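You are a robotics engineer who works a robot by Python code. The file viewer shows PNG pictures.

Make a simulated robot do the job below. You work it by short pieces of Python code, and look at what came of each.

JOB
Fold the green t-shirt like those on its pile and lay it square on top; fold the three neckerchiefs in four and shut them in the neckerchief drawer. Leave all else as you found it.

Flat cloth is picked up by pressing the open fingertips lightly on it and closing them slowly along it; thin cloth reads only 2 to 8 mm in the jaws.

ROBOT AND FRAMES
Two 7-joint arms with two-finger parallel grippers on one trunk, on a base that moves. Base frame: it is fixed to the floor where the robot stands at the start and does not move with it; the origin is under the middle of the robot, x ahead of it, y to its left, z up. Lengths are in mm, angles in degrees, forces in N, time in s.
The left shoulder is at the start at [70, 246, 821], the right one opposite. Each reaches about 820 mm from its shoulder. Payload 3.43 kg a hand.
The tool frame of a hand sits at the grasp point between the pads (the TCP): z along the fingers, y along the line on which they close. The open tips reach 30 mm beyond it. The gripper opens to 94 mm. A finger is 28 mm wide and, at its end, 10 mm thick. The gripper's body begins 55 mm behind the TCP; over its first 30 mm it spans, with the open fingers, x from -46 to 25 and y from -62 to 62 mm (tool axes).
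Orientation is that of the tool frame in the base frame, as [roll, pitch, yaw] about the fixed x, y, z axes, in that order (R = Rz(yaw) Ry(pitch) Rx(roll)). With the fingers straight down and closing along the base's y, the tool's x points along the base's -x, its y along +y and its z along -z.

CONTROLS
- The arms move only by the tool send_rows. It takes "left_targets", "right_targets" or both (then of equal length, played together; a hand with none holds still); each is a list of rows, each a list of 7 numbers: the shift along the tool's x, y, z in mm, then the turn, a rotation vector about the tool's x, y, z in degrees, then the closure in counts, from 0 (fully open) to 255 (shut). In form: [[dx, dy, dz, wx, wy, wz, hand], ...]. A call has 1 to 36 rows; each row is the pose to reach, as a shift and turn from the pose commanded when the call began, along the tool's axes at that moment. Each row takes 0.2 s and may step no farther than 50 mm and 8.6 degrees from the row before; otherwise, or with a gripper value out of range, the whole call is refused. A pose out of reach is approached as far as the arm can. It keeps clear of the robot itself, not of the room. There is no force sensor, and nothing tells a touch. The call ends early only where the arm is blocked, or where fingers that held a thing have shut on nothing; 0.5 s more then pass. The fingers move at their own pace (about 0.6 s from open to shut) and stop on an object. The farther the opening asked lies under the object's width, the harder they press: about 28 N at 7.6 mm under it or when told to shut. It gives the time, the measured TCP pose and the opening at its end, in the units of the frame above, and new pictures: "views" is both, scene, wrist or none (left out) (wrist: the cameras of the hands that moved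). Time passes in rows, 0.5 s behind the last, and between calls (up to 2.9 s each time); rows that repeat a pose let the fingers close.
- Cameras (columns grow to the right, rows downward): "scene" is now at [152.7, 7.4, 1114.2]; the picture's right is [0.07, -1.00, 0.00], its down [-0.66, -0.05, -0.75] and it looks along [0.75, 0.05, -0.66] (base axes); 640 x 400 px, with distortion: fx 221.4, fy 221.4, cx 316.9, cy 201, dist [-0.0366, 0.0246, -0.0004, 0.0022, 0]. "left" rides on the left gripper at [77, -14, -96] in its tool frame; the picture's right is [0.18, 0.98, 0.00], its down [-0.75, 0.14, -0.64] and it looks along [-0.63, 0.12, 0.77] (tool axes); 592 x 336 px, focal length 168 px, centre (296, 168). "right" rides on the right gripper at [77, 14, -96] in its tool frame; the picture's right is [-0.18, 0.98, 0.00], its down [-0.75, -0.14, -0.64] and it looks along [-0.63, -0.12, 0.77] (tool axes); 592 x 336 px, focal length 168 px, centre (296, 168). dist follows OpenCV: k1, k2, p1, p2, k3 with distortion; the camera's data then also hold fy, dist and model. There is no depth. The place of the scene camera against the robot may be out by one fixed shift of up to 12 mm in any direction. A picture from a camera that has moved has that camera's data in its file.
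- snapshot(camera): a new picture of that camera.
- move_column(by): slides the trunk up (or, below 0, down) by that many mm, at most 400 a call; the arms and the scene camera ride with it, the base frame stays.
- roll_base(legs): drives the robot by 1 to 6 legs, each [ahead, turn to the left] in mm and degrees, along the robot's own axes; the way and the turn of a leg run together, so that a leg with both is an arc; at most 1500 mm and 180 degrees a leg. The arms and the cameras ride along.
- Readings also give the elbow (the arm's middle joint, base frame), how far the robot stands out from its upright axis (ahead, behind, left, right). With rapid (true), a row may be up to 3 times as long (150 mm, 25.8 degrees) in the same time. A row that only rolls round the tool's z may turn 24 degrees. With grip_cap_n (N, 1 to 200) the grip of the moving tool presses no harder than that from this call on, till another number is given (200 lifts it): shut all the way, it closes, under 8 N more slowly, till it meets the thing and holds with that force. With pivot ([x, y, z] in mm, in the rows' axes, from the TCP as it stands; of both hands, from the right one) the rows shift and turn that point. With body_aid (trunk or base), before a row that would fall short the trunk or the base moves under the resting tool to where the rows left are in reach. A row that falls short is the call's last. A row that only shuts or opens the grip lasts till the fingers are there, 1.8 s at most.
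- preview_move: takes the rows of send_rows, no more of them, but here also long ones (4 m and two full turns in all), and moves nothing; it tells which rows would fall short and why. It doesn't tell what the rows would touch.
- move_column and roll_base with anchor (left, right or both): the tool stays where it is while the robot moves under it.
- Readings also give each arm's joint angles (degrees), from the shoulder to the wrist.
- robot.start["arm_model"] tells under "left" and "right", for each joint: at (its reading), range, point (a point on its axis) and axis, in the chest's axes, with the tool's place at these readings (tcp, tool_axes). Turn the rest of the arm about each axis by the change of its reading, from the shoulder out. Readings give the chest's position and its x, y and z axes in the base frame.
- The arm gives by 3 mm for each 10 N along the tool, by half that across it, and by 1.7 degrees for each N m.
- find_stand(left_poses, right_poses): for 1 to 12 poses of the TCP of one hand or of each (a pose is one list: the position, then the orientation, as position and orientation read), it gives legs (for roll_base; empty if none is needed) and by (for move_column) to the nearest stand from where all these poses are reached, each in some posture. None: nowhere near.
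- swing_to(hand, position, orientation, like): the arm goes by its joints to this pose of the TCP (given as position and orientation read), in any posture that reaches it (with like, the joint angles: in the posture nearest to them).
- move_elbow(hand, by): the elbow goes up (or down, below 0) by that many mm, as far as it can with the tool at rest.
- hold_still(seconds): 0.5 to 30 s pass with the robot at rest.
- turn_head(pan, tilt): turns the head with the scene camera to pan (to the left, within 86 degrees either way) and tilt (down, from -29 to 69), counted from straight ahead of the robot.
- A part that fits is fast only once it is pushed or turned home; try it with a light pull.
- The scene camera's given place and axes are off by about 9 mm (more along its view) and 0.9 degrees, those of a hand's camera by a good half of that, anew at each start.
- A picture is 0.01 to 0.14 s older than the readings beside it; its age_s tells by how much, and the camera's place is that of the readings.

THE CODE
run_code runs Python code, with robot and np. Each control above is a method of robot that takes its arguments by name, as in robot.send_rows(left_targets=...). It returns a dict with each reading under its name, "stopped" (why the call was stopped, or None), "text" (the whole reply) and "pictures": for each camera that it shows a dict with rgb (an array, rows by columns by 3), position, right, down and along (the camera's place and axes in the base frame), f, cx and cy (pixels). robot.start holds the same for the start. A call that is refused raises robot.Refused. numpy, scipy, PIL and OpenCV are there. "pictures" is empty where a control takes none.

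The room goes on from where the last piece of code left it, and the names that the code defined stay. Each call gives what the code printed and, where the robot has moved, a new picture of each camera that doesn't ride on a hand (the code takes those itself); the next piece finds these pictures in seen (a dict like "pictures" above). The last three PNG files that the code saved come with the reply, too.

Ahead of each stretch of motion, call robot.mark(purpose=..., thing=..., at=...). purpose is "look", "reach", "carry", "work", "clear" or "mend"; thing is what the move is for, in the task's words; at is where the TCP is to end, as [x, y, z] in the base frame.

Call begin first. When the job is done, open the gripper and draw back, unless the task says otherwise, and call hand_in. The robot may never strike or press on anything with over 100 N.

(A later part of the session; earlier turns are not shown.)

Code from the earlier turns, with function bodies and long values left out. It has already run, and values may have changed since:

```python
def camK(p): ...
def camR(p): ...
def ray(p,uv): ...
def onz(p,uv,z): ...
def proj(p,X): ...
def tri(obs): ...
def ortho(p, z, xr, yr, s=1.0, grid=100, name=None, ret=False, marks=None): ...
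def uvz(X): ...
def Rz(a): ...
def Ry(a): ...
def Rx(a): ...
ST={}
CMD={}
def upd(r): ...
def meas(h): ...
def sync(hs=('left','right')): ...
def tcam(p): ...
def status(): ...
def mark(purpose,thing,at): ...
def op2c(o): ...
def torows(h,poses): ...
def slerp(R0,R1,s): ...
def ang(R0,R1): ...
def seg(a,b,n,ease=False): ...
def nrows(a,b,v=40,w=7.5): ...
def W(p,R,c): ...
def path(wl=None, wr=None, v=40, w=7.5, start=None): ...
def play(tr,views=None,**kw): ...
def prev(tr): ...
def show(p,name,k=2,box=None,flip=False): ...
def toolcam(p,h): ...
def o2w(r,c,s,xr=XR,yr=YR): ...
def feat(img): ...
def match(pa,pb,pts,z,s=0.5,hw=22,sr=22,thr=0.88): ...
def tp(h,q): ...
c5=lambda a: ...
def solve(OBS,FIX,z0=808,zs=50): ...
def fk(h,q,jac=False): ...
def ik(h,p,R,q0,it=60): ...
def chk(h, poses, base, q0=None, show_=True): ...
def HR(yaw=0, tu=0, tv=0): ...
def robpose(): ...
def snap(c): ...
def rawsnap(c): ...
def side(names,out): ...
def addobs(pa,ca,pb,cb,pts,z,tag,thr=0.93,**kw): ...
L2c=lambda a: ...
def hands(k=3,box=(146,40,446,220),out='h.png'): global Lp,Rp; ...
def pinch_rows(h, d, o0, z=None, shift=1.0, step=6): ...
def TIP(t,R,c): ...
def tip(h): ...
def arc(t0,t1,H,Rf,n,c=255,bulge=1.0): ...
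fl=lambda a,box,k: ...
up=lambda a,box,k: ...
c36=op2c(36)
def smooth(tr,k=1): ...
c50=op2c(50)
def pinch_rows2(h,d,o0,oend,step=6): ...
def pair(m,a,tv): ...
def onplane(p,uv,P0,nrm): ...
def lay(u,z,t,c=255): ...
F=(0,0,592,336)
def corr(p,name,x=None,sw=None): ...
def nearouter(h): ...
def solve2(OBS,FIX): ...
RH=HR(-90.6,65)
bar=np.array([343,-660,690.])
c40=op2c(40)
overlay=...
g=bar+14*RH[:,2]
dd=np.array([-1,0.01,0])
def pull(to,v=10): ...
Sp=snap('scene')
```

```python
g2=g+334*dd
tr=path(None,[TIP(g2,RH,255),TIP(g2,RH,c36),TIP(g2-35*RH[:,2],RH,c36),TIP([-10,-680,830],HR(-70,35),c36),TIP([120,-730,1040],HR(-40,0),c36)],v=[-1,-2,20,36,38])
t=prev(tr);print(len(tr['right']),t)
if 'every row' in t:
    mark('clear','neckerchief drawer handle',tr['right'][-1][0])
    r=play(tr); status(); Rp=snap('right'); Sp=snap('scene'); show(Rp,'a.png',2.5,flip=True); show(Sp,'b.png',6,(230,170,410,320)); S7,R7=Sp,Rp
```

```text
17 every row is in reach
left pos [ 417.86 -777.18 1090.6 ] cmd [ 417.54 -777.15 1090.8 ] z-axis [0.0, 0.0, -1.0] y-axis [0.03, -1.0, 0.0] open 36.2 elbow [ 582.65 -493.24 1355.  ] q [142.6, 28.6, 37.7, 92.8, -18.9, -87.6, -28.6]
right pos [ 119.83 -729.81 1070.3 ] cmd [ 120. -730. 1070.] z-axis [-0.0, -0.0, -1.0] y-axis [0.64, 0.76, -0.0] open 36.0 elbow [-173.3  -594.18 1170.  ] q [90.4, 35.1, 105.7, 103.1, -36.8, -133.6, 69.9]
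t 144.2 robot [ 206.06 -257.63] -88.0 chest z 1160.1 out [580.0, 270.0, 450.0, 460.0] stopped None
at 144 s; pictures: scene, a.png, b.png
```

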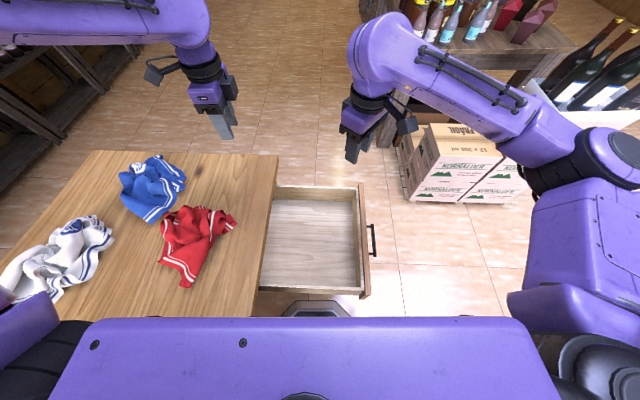

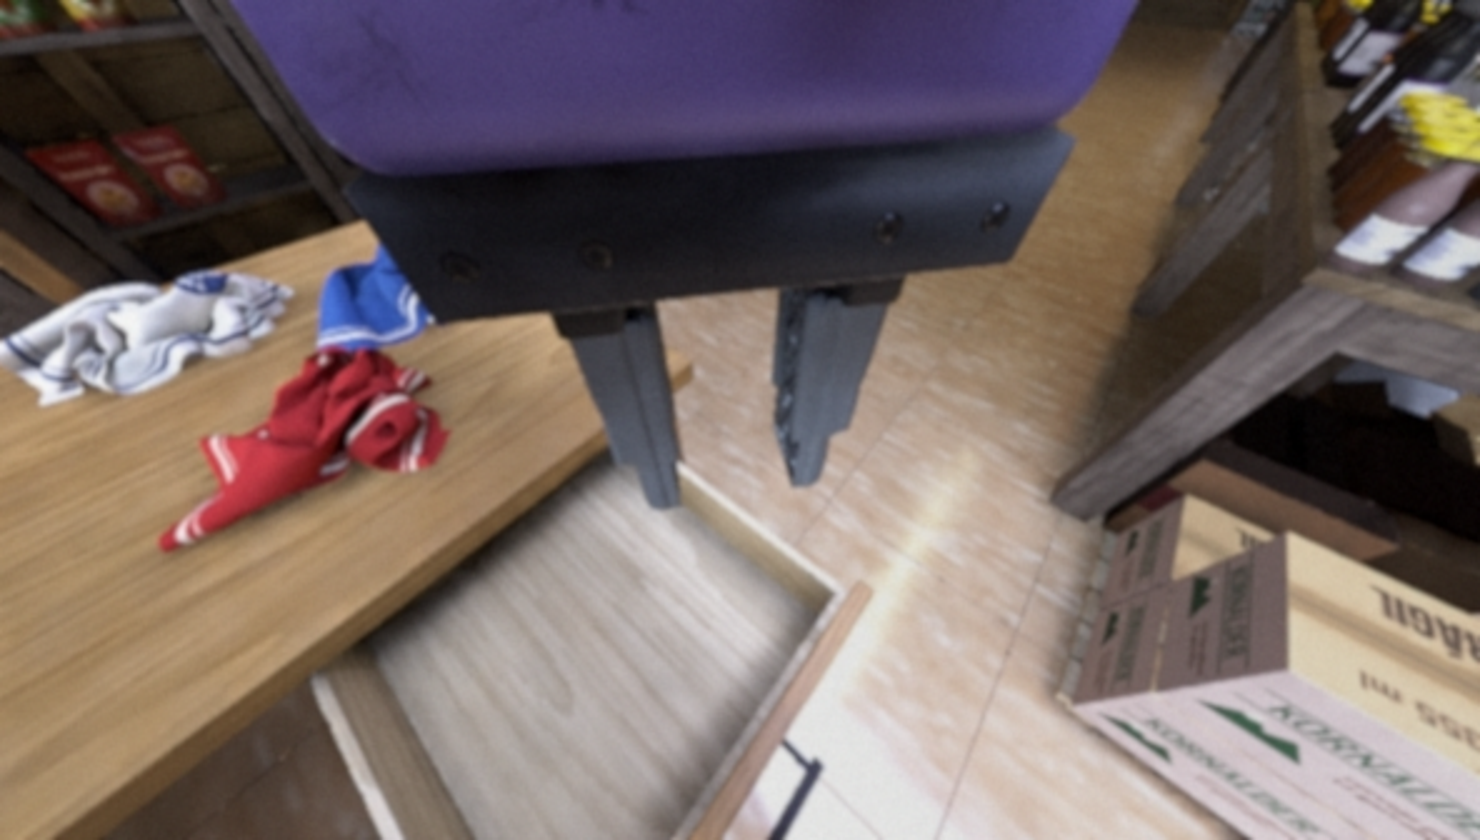

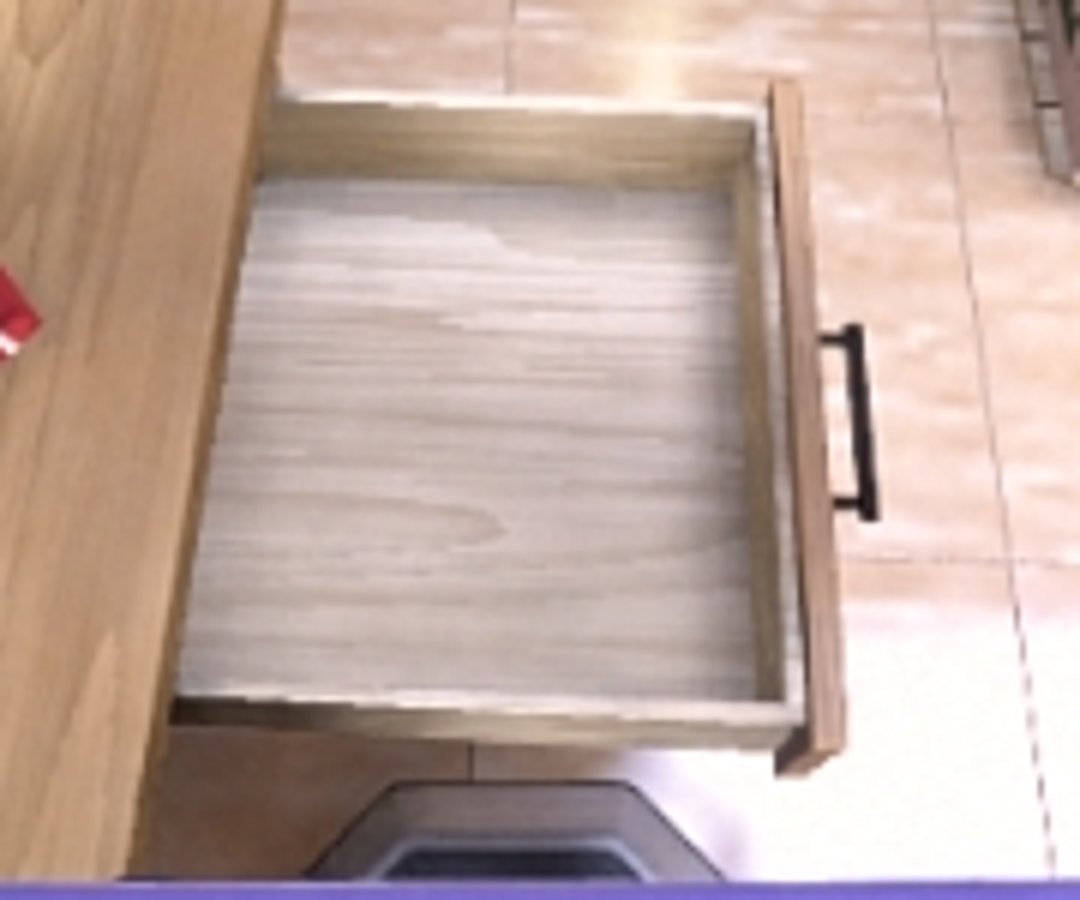

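```python
b=(230,170,410,320)
X1,_=tri([(S7,up((753,120),b,6)),(R7,fl((833,597),F,2.5))]); print('rim far front',X1,_)
X2,_=tri([(S7,up((733,190),b,6)),(R7,fl((815,615),F,2.5))]); print('floor far front',X2,_)
X3,_=tri([(S7,up((800,82),b,6)),(R7,fl((872,588),F,2.5))]); print('front panel top far',X3,_)
for a in[(275,105),(783,702),(180,690),(800,725)]: print(a,onz(S7,up(a,b,6),X1[2]))
print('floor on wall',onplane(S7,up((500,183),b,6),X1,np.array([0.008,1,0])))
print('near wall rim/floor',onz(R7,fl((328,677),F,2.5),X1[2]),onplane(R7,fl((420,745),F,2.5),onz(R7,fl((328,677),F,2.5),X1[2]),np.array([0.008,1,0])))
mark('reach','red neckerchief',[700,-520,1090])
r=upd(robot.roll_base(legs=[[0,58]])); sync(); status(); hands(1.5,None)
Sp=snap('scene'); ortho(Sp,820,(420,1100),(-960,-360),1.5,name='o2.png',grid=50)
```

```text
rim far front [  74.01 -822.2   750.07] [array([-0., -0.]), array([-0., -0.])]
floor far front [  78.41 -819.74  673.57] [array([-0.7, -0.5]), array([-0.4, -1.3])]
front panel top far [  47.44 -847.45  758.49] [array([-0.6, -0.5]), array([-0.5, -1.3])]
(275, 105) [ 365.46 -824.25  750.07]
(783, 702) [  78.01 -487.08  750.07]
(180, 690) [ 369.91 -483.08  750.07]
(800, 725) [  70.56 -476.8   750.07]
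floor on wall [ 228.87 -823.44  664.48]
near wall rim/floor [ 370.31 -494.23  750.07] [ 303.72 -493.7   668.35]
left pos [ 758.46 -352.47 1090.3 ] cmd [ 758.46 -352.47 1090.3 ] z-axis [0.0, 0.0, -1.0] y-axis [0.87, -0.5, 0.0] open 36.2 elbow [ 604.87  -63.45 1355.  ] q [142.6, 28.6, 37.6, 92.9, -18.9, -87.5, -28.6]
right pos [ 560.13 -579.63 1069.5 ] cmd [ 560.13 -579.63 1069.5 ] z-axis [-0.0, -0.01, -1.0] y-axis [-0.31, 0.95, -0.01] open 36.0 elbow [ 289.5  -756.15 1170.  ] q [90.5, 35.1, 105.4, 103.2, -36.9, -133.3, 69.9]
t 147.4 robot [ 206.18 -259.87] -30.2 chest z 1160.1 out [580.0, 270.0, 450.0, 460.0] stopped None
at 147 s; pictures: scene, h.png, o2.png
```

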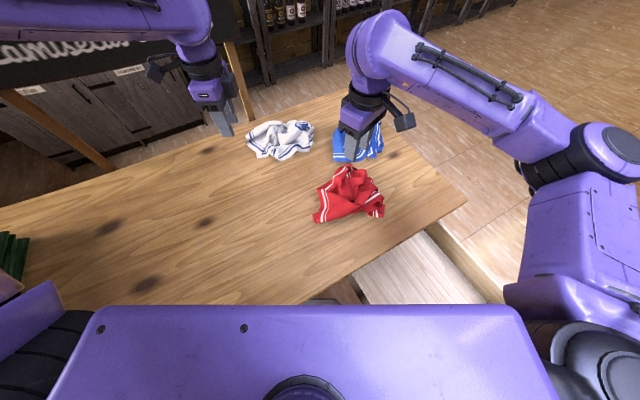

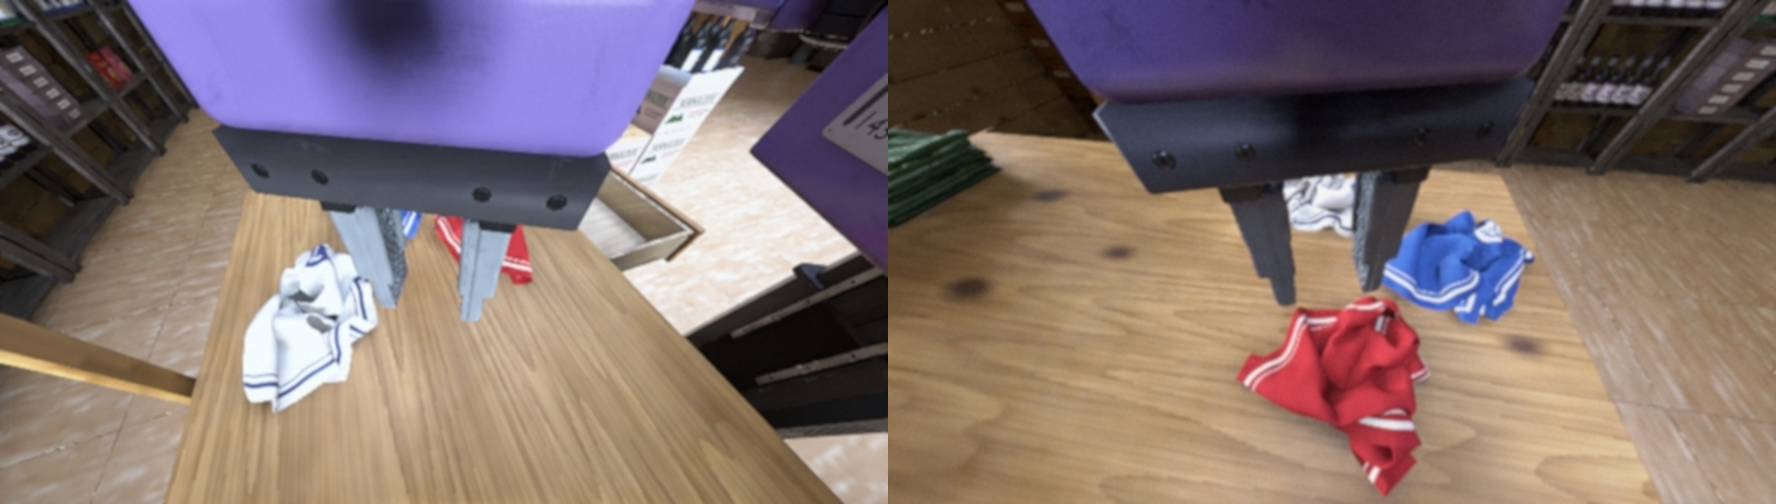

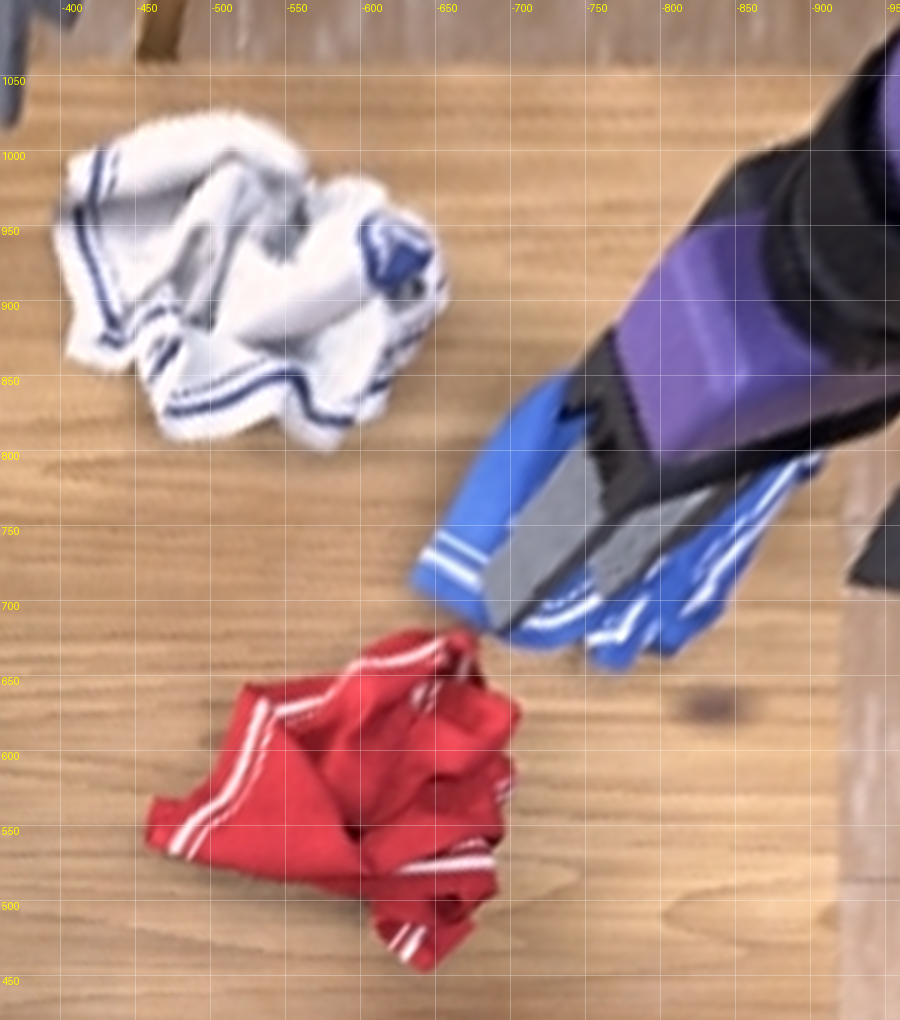

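```python
S8,L8,R8=Sp,Lp,Rp
show(Rp,'t1.png',6,(215,0,375,150),True); show(Sp,'t2.png',10,(303,150,393,240)); side(['t1.png','t2.png'],'a.png')
show(Lp,'t1.png',6,(325,50,445,190),True); show(Rp,'t2.png',7,(150,110,275,210),True); side(['t1.png','t2.png'],'b.png')
show(S7,'t1.png',9,(145,195,245,295)); show(R7,'t2.png',6,(400,110,540,210),True); side(['t1.png','t2.png'],'c.png')
```

```text
at 147 s; pictures: a.png, b.png, c.png
```

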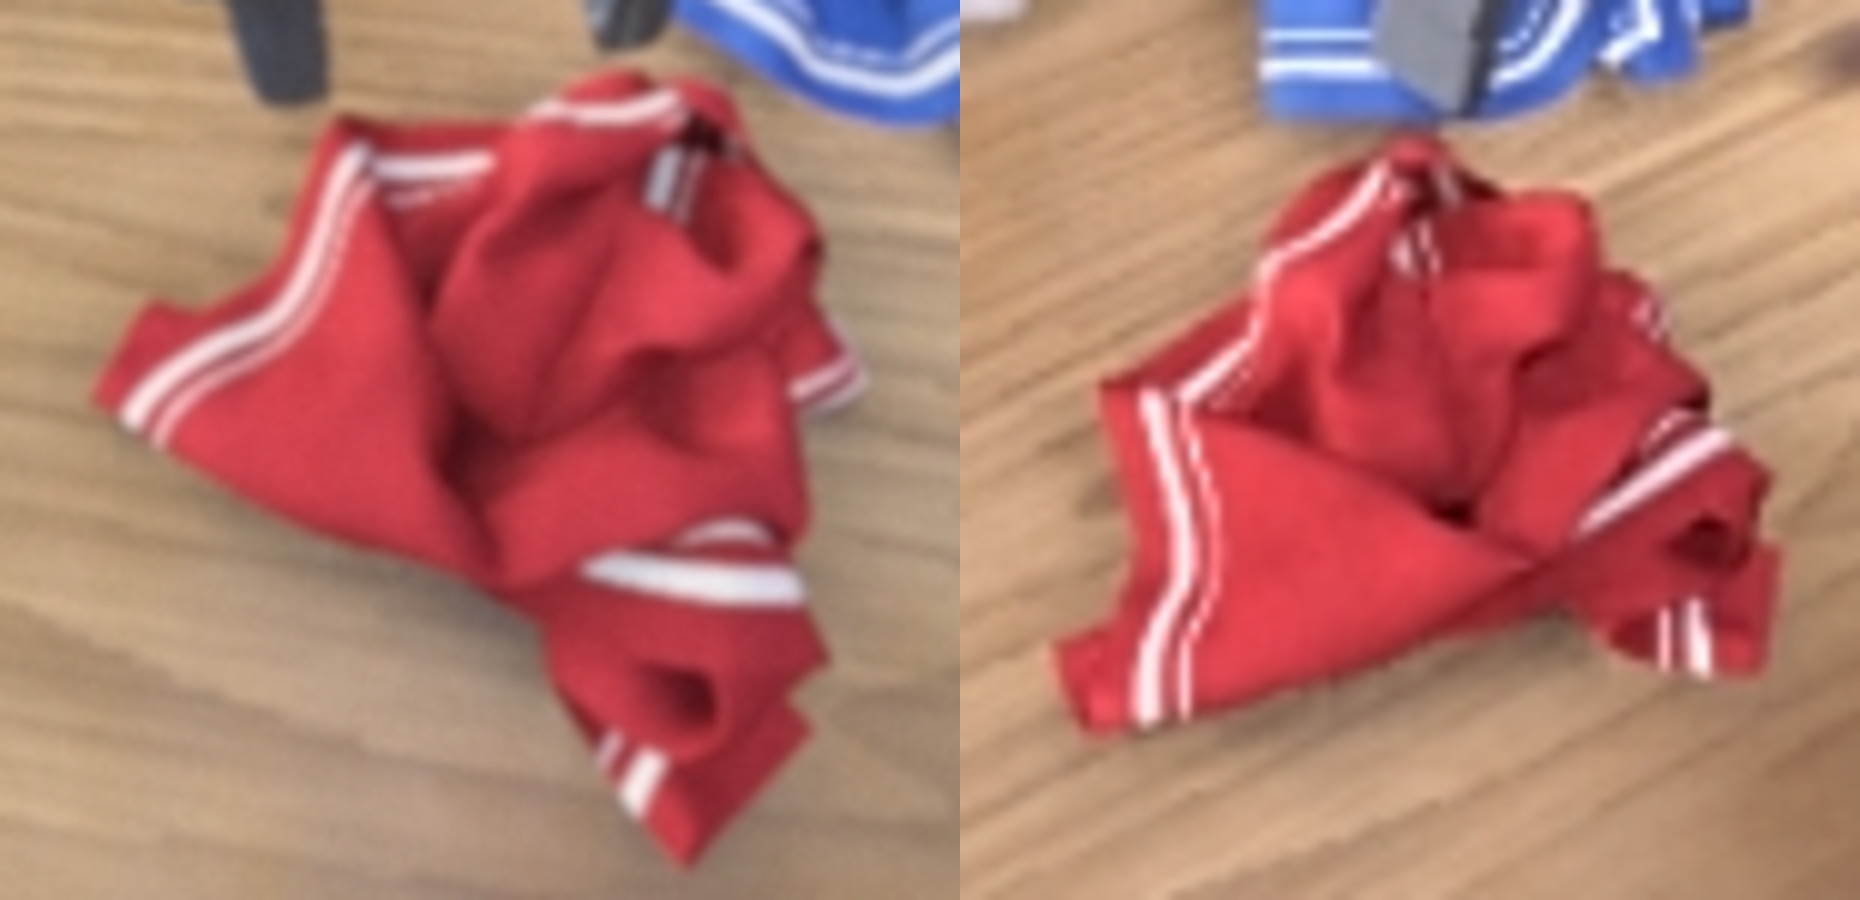

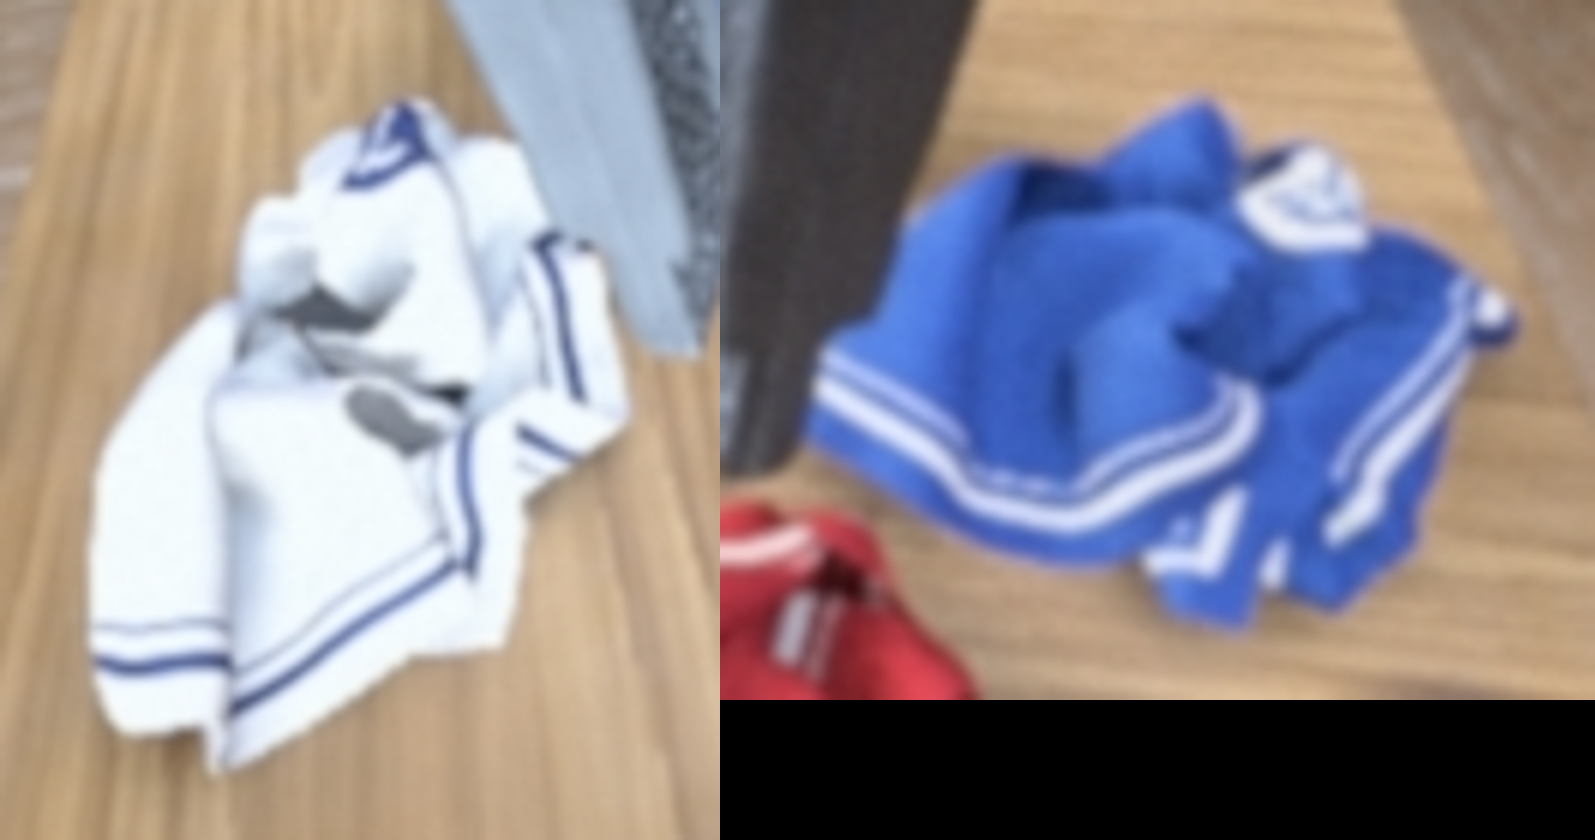

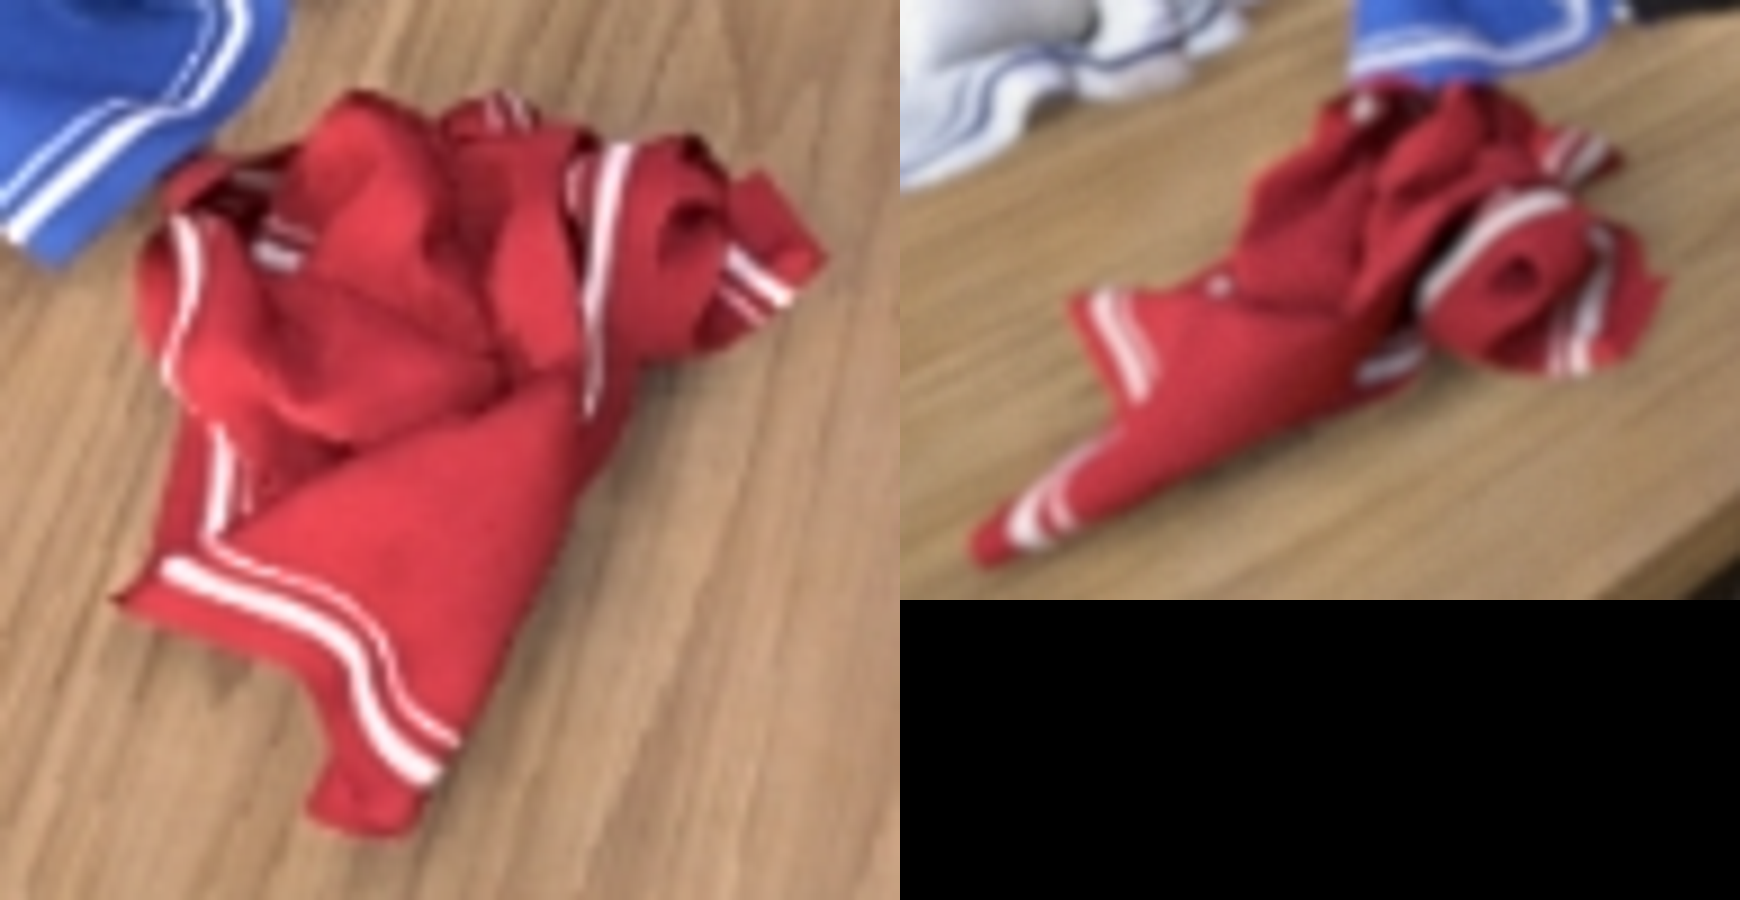

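```python
bR8=(215,0,375,150);bS8=(303,150,393,240);bS7=(145,195,245,295);bR7=(400,110,540,210)
def T4(a=None,b=None,c=None,d=None):
    o=[]
    if a: o.append((R8,fl(a,bR8,6)))
    if b: o.append((S8,up((b[0]-960,b[1]),bS8,10)))
    if c: o.append((S7,up(c,bS7,9)))
    if d: o.append((R7,fl((d[0]-900,d[1]),bR7,6)))
    X,e=tri(o); return X.round(0),np.abs(e).max()
print('A',T4((335,120),(1100,382),(113,600),(1068,300)))
print('A stripe',T4((357,150),(1152,395),(168,568),(1103,296)))
print('flap tip',T4((95,395),(1085,735),(400,835),(975,560)))
print('flap tip2',T4((150,305),(1055,645),(308,805)))
print('edge kink',T4((275,285),(1135,545),(300,680),(1120,425)))
print('ridge end',T4((490,560),(1530,565),(555,375),(1345,322)))
print('lower stripe end',T4((490,160),(1250,340),(220,428)))
print('B',T4((808,725),(1780,550),(765,168),(1668,280)))
print('B2',T4((688,868),(1760,672),(828,258),(1622,360)))
print('C',T4((830,660),(1772,480),(700,138)))
print('D',T4((865,385),None,(515,95),(1620,160)))
print('top',T4((700,80),(1420,140),(175,170),(1380,80)))
```

```text
A (array([ 642., -522.,  826.]), np.float64(0.5))
A stripe (array([ 629., -533.,  828.]), np.float64(0.6))
flap tip (array([ 545., -461.,  807.]), np.float64(1.6))
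flap tip2 (array([ 577., -468.,  801.]), np.float64(0.3))
edge kink (array([ 593., -507.,  798.]), np.float64(1.8))
ridge end (array([ 513., -594.,  845.]), np.float64(1.6))
lower stripe end (array([ 640., -580.,  812.]), np.float64(0.3))
B (array([ 489., -687.,  800.]), np.float64(1.3))
B2 (array([ 457., -653.,  803.]), np.float64(0.8))
C (array([ 504., -689.,  821.]), np.float64(0.6))
D (array([ 582., -711.,  802.]), np.float64(0.7))
top (array([ 662., -656.,  846.]), np.float64(2.0))
at 147 s; pictures: none, as the robot has not moved
```

```python
c30=op2c(30); RB=HR(43)
tr=smooth(path(None,[TIP([490,-660,930],HR(38),c30),TIP([478,-677,862],RB,c30)],v=[35,25]),1)
t=prev(tr);print(len(tr['right']),t)
if 'every row' in t:
    mark('reach','red neckerchief corner',tr['right'][-1][0])
    r=play(tr); status(); Rp=snap('right'); show(Rp,'a.png',4,(146,0,446,200),True); ortho(Rp,802,(420,600),(-760,-580),4,name='o.png',grid=20)
```

```text
8 every row is in reach
left pos [ 758.31 -353.06 1090.4 ] cmd [ 758.46 -352.47 1090.3 ] z-axis [0.0, 0.0, -1.0] y-axis [0.87, -0.5, 0.0] open 36.2 elbow [ 604.87  -63.45 1355.  ] q [142.6, 28.5, 37.6, 92.9, -19.0, -87.4, -28.6]
right pos [ 477.42 -677.57  891.9 ] cmd [ 478. -677.  892.] z-axis [-0.0, 0.0, -1.0] y-axis [-0.68, 0.73, 0.0] open 30.0 elbow [ 158.08 -777.52 1058.  ] q [50.9, 56.5, 120.8, 115.4, -69.9, -118.0, 18.8]
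t 149.6 robot [ 206.18 -259.87] -30.2 chest z 1160.7 out [580.0, 270.0, 450.0, 550.0] stopped None
at 150 s; pictures: scene, a.png, o.png
```

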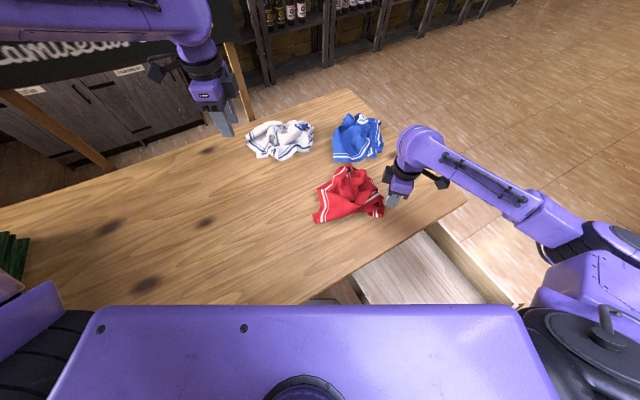

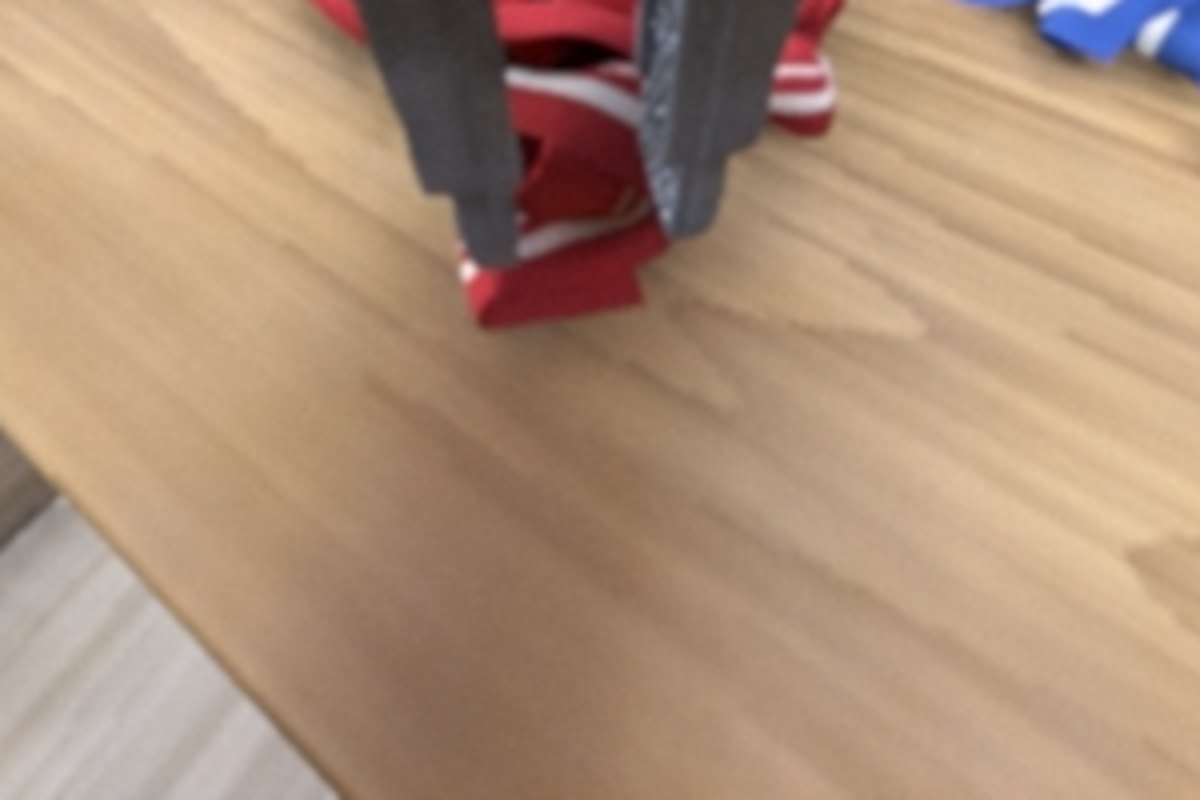

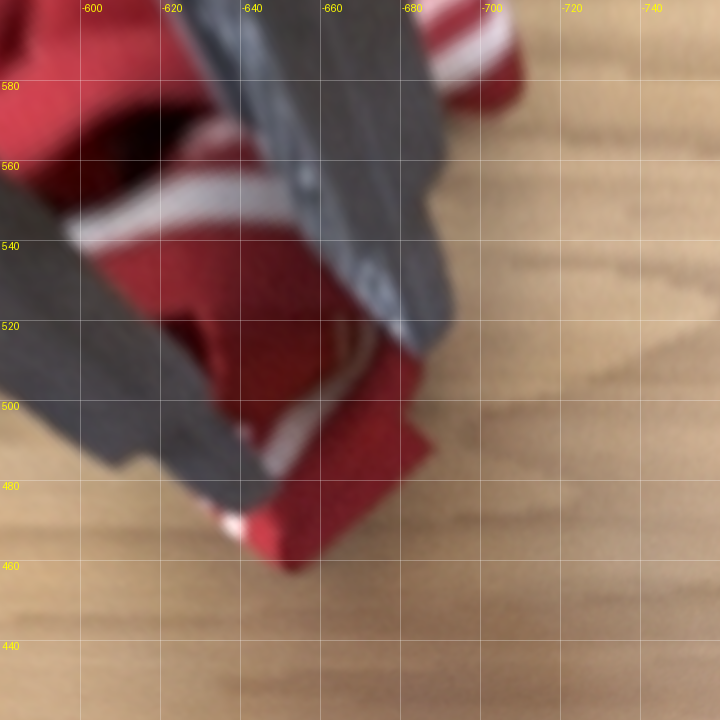

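```python
RB=HR(41)
tr=path(None,[TIP([478,-681,815],RB,c30),TIP([480,-679,799.5],RB,c30),TIP([480,-679,799.5],RB,c30)],v=[25,8,-1])
tr['right']+=pinch_rows(tr['right'][-1],[-0.66,0.75,0],30,830,shift=0)
print(prev(tr))
mark('reach','red neckerchief corner',tr['right'][-1][0])
r=play(tr); status(); Rp=snap('right'); show(Rp,'a.png',4,(146,0,446,200),True)
```

```text
every row is in reach
left pos [ 758.01 -352.49 1090.6 ] cmd [ 758.46 -352.47 1090.3 ] z-axis [0.0, -0.0, -1.0] y-axis [0.87, -0.5, 0.0] open 36.2 elbow [ 604.87  -63.45 1355.  ] q [142.6, 28.5, 37.6, 92.8, -18.9, -87.5, -28.6]
right pos [ 480.2  -678.45  832.2 ] cmd [ 480. -679.  830.] z-axis [0.01, 0.0, -1.0] y-axis [-0.66, 0.75, -0.0] open 1.9 elbow [ 156.28 -769.11 1036.  ] q [44.8, 54.4, 119.1, 111.1, -81.2, -108.9, 13.6]
t 152.4 robot [ 206.18 -259.87] -30.2 chest z 1160.0 out [580.0, 270.0, 450.0, 540.0] stopped None
at 152 s; pictures: scene, a.png
```

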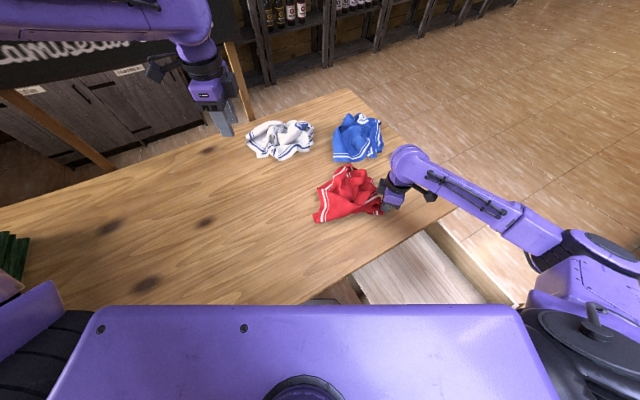

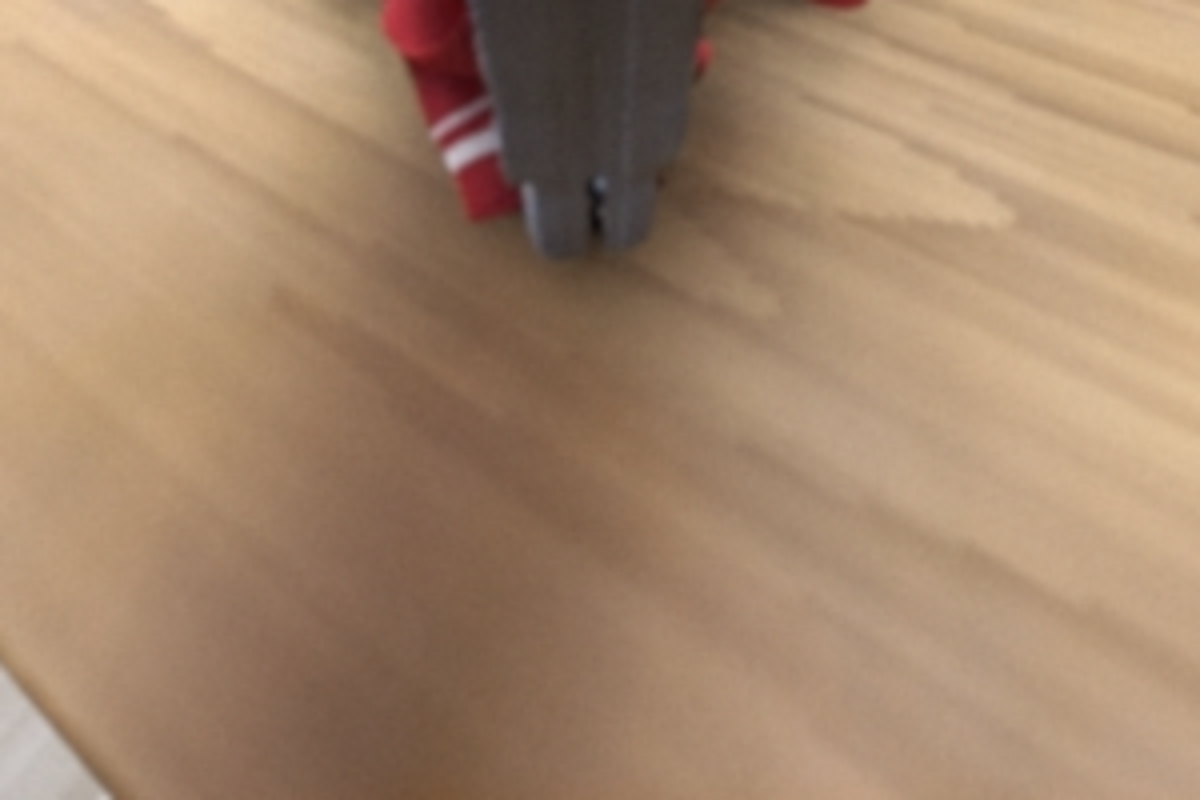

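```python
def RP(x,y,z):
    u,v,h=robpose(); return np.array([u,v,0])+Rz(h)@np.array([x,y,z],float)
def RRo(R): return Rz(robpose()[2])@R
def torob(p):
    u,v,h=robpose(); return Rz(h).T@(np.array(p)-[u,v,0])
print(torob(tip('right')),torob(tip('left')))
tr=smooth(path([TIP(RP(520,240,1060),RRo(HR(-90,0,-10)),c50),TIP(RP(490,250,1050),RRo(HR(-90,0,-25)),c50),TIP(RP(470,250,1040),RRo(HR(-90,0,-40)),c50)],
 [TIP(RP(460,-200,900),RRo(HR(75,0,0)),255),TIP(RP(480,-110,1150),RRo(HR(85,0,20)),255),TIP(RP(480,-40,1420),RRo(HR(90,0,50)),255)],v=[22,32,32]),2)
t=prev(tr);print(len(tr['right']),t)
if 'every row' in t:
    mark('work','red neckerchief: lift by a corner to unfurl',tr['right'][-1][0])
    r=play(tr); status(); hands(1.5,None)
```

```text
[ 447.49 -224.51  800.  ] [ 523.9   197.83 1060.3 ]
23 every row is in reach
left pos [ 747.36 -263.9  1062.8 ] cmd [ 747.84 -263.55 1062.98] z-axis [-0.32, -0.56, -0.77] y-axis [0.87, -0.5, 0.0] open 50.3 elbow [ 599.97  103.33 1241.  ] q [143.2, 69.2, 35.7, 104.8, -13.3, -80.4, -50.8]
right pos [ 588.75 -556.19 1439.4 ] cmd [ 589.35 -555.75 1439.28] z-axis [0.39, 0.66, -0.65] y-axis [-0.86, 0.51, 0.0] open 1.9 elbow [ 301.34 -701.33 1304.  ] q [118.1, 22.9, 123.2, 57.4, -11.3, -123.1, 14.9]
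t 157.7 robot [ 206.18 -259.87] -30.2 chest z 1159.6 out [540.0, 270.0, 580.0, 420.0] stopped None
at 158 s; pictures: scene, h.png
```

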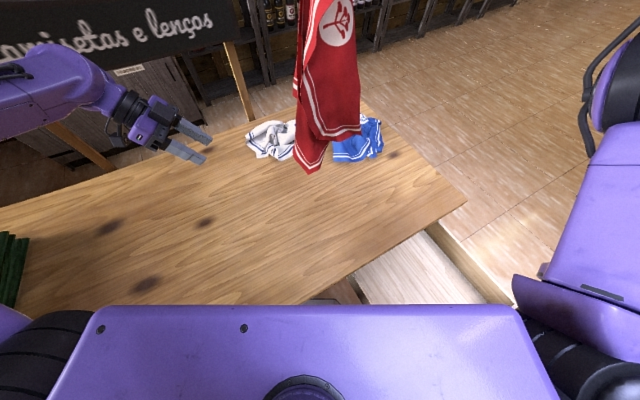

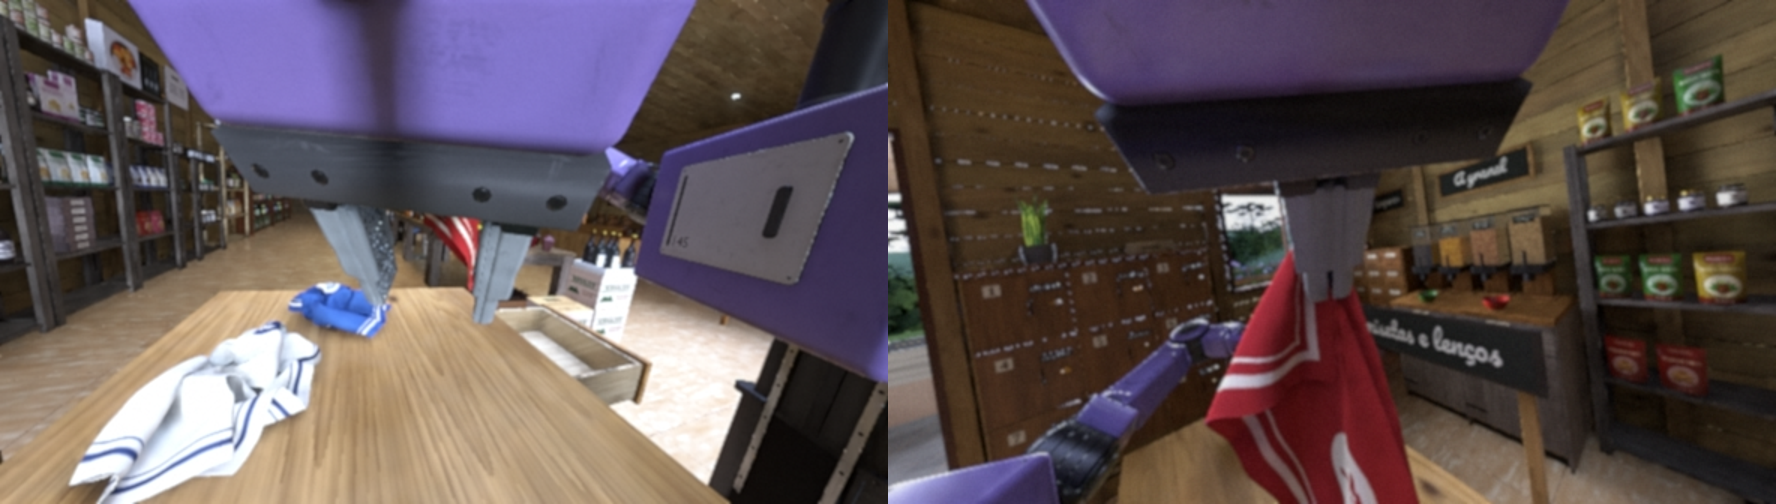

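```python
Sp=snap('scene'); Lp=snap('left'); Rp=snap('right')
show(Sp,'t1.png',5,(260,0,400,190)); show(Rp,'t2.png',5,(220,0,400,190),True); side(['t1.png','t2.png'],'a.png')
show(Lp,'b.png',8,(230,110,350,210),True)
u0,v0,hd=robpose(); fw=Rz(hd)[:,0]
for uv in[(309,175),(294,158),(360,132),(330,140),(298,90),(337,25)]: print(uv,torob(onplane(Sp,uv,tip('right'),fw)))
```

```text
(309, 175) [480.    12.6  930.96]
(294, 158) [ 480.     48.06 1001.42]
(360, 132) [ 480.   -102.69 1085.59]
(330, 140) [ 480.    -38.72 1062.02]
(298, 90) [ 480.     25.17 1183.93]
(337, 25) [ 480.    -36.88 1282.5 ]
at 160 s; pictures: a.png, b.png
```

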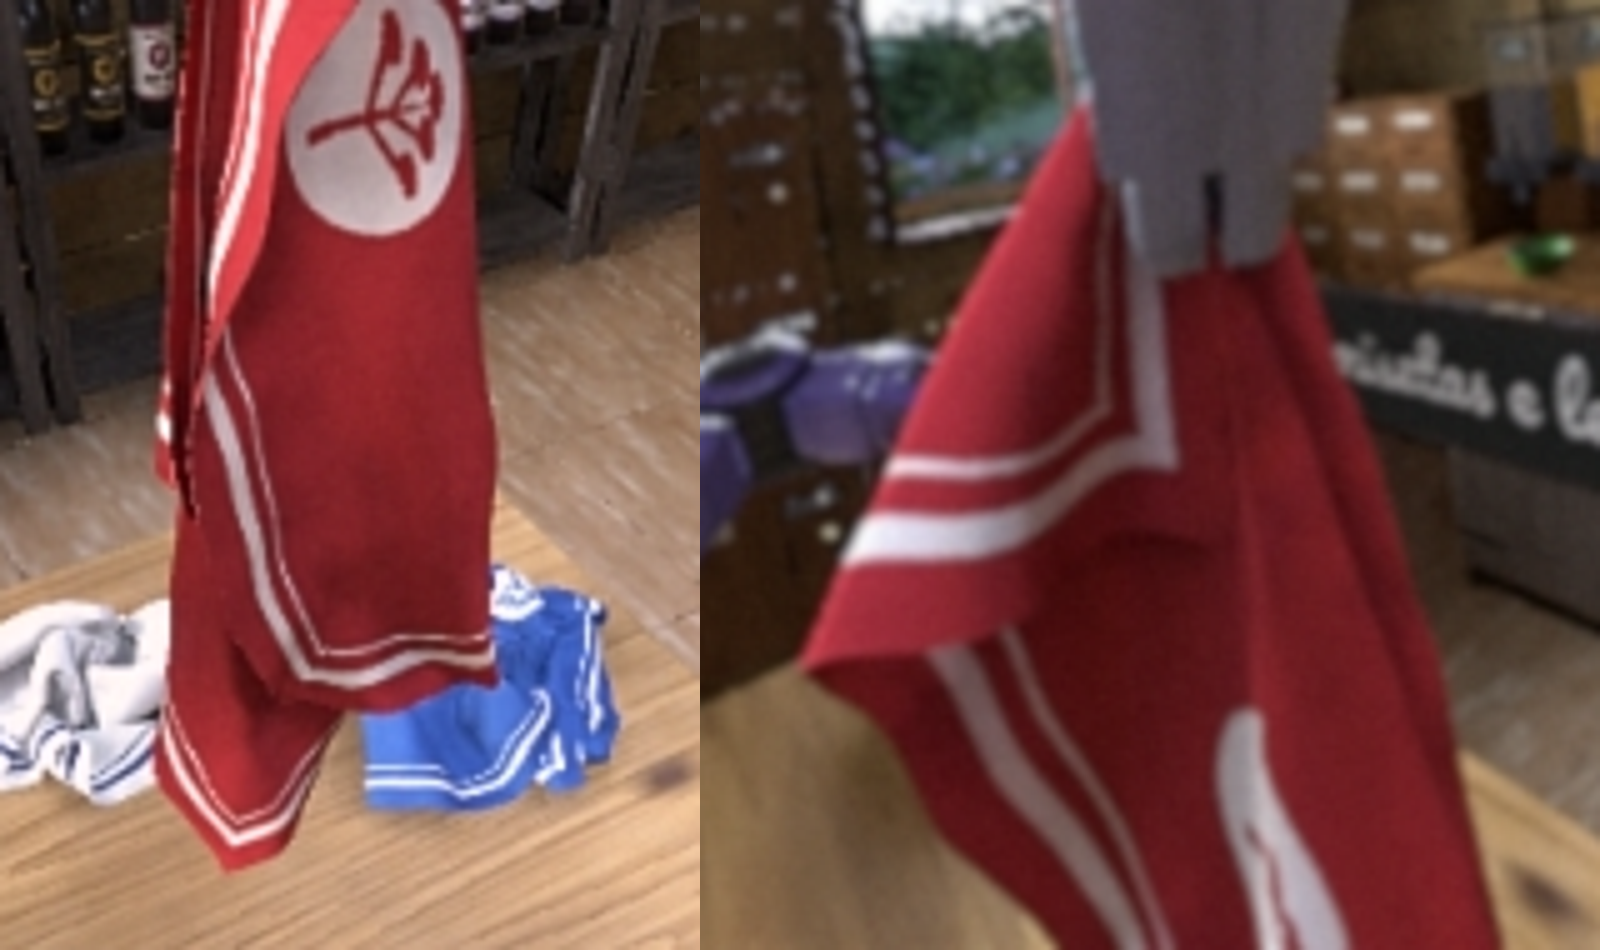

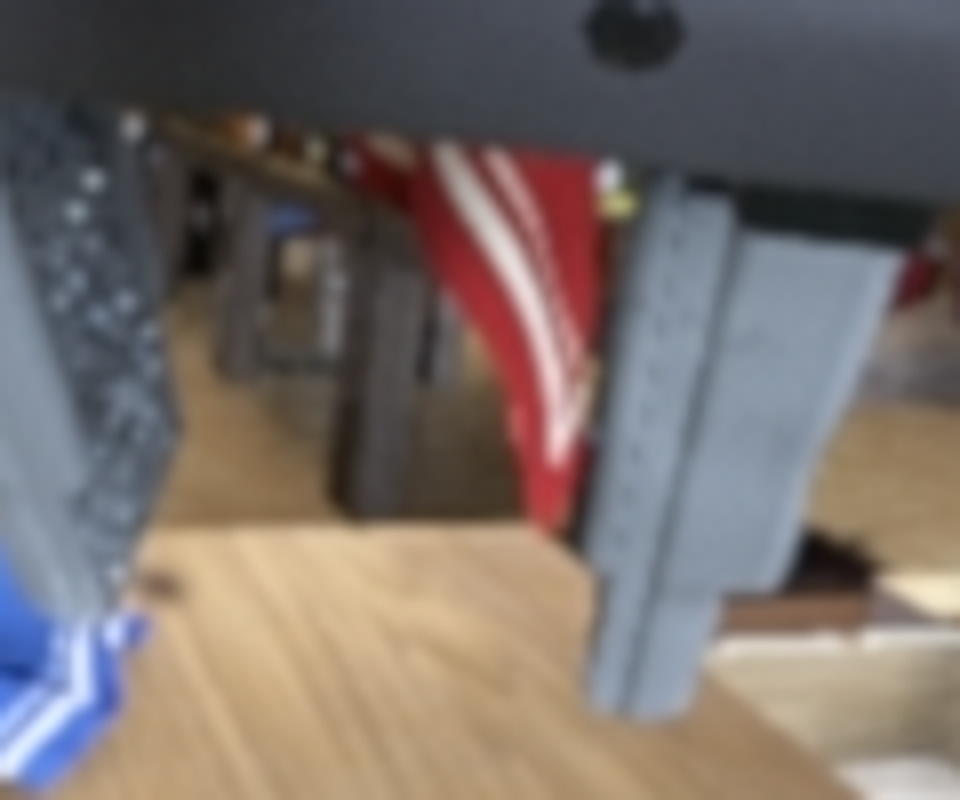

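```python
bS=(260,0,400,190); bL=(230,110,350,210)
O,e=tri([(Sp,up((228,871),bS,5)),(Lp,fl((545,535),bL,8))]); print('O',O,torob(O),e)
O2,e=tri([(Sp,up((236,843),bS,5)),(Lp,fl((558,465),bL,8))]); print('stripe',O2,torob(O2),e)
print(np.linalg.norm(tip('right')-O))
RG=RRo(HR(-90,0,-80)); 
pre=TIP(O+[0,0,14]-70*RG[:,2],RG,c50)
tr=path([pre],None,v=30); t=prev(tr); print(len(tr['left']),t)
if 'every row' in t:
    mark('reach','red neckerchief lowest corner',pre[0])
    r=play(tr); status(); Lp=snap('left'); Sp=snap('scene'); overlay(Lp,[O,O2],'a.png',4,(146,60,446,260),True); overlay(Sp,[O,O2],'b.png',6,(220,90,380,220))
```

```text
O [ 609.86 -470.57  970.55] [454.88  20.96 970.55] [array([ 0. , -0.1]), array([-0.1, -0.1])]
stripe [ 607.62 -474.69  991.12] [455.01  16.27 991.12] [array([-0.1,  0.4]), array([0.3, 0.3])]
454.25567324224426
6 every row is in reach
left pos [ 659.53 -385.13 1002.  ] cmd [ 659.4  -385.45 1001.92] z-axis [-0.49, -0.85, -0.17] y-axis [0.87, -0.5, 0.0] open 50.3 elbow [ 643.56   60.39 1177.  ] q [103.1, 63.8, 53.9, 109.4, 22.1, -53.3, -101.0]
right pos [ 589.   -555.87 1439.5 ] cmd [ 589.35 -555.75 1439.28] z-axis [0.39, 0.66, -0.65] y-axis [-0.86, 0.5, 0.0] open 1.9 elbow [ 301.34 -701.33 1304.  ] q [118.1, 22.8, 123.2, 57.3, -11.3, -123.1, 14.9]
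t 161.9 robot [ 206.18 -259.87] -30.2 chest z 1159.6 out [540.0, 270.0, 570.0, 410.0] stopped None
at 162 s; pictures: scene, a.png, b.png
```

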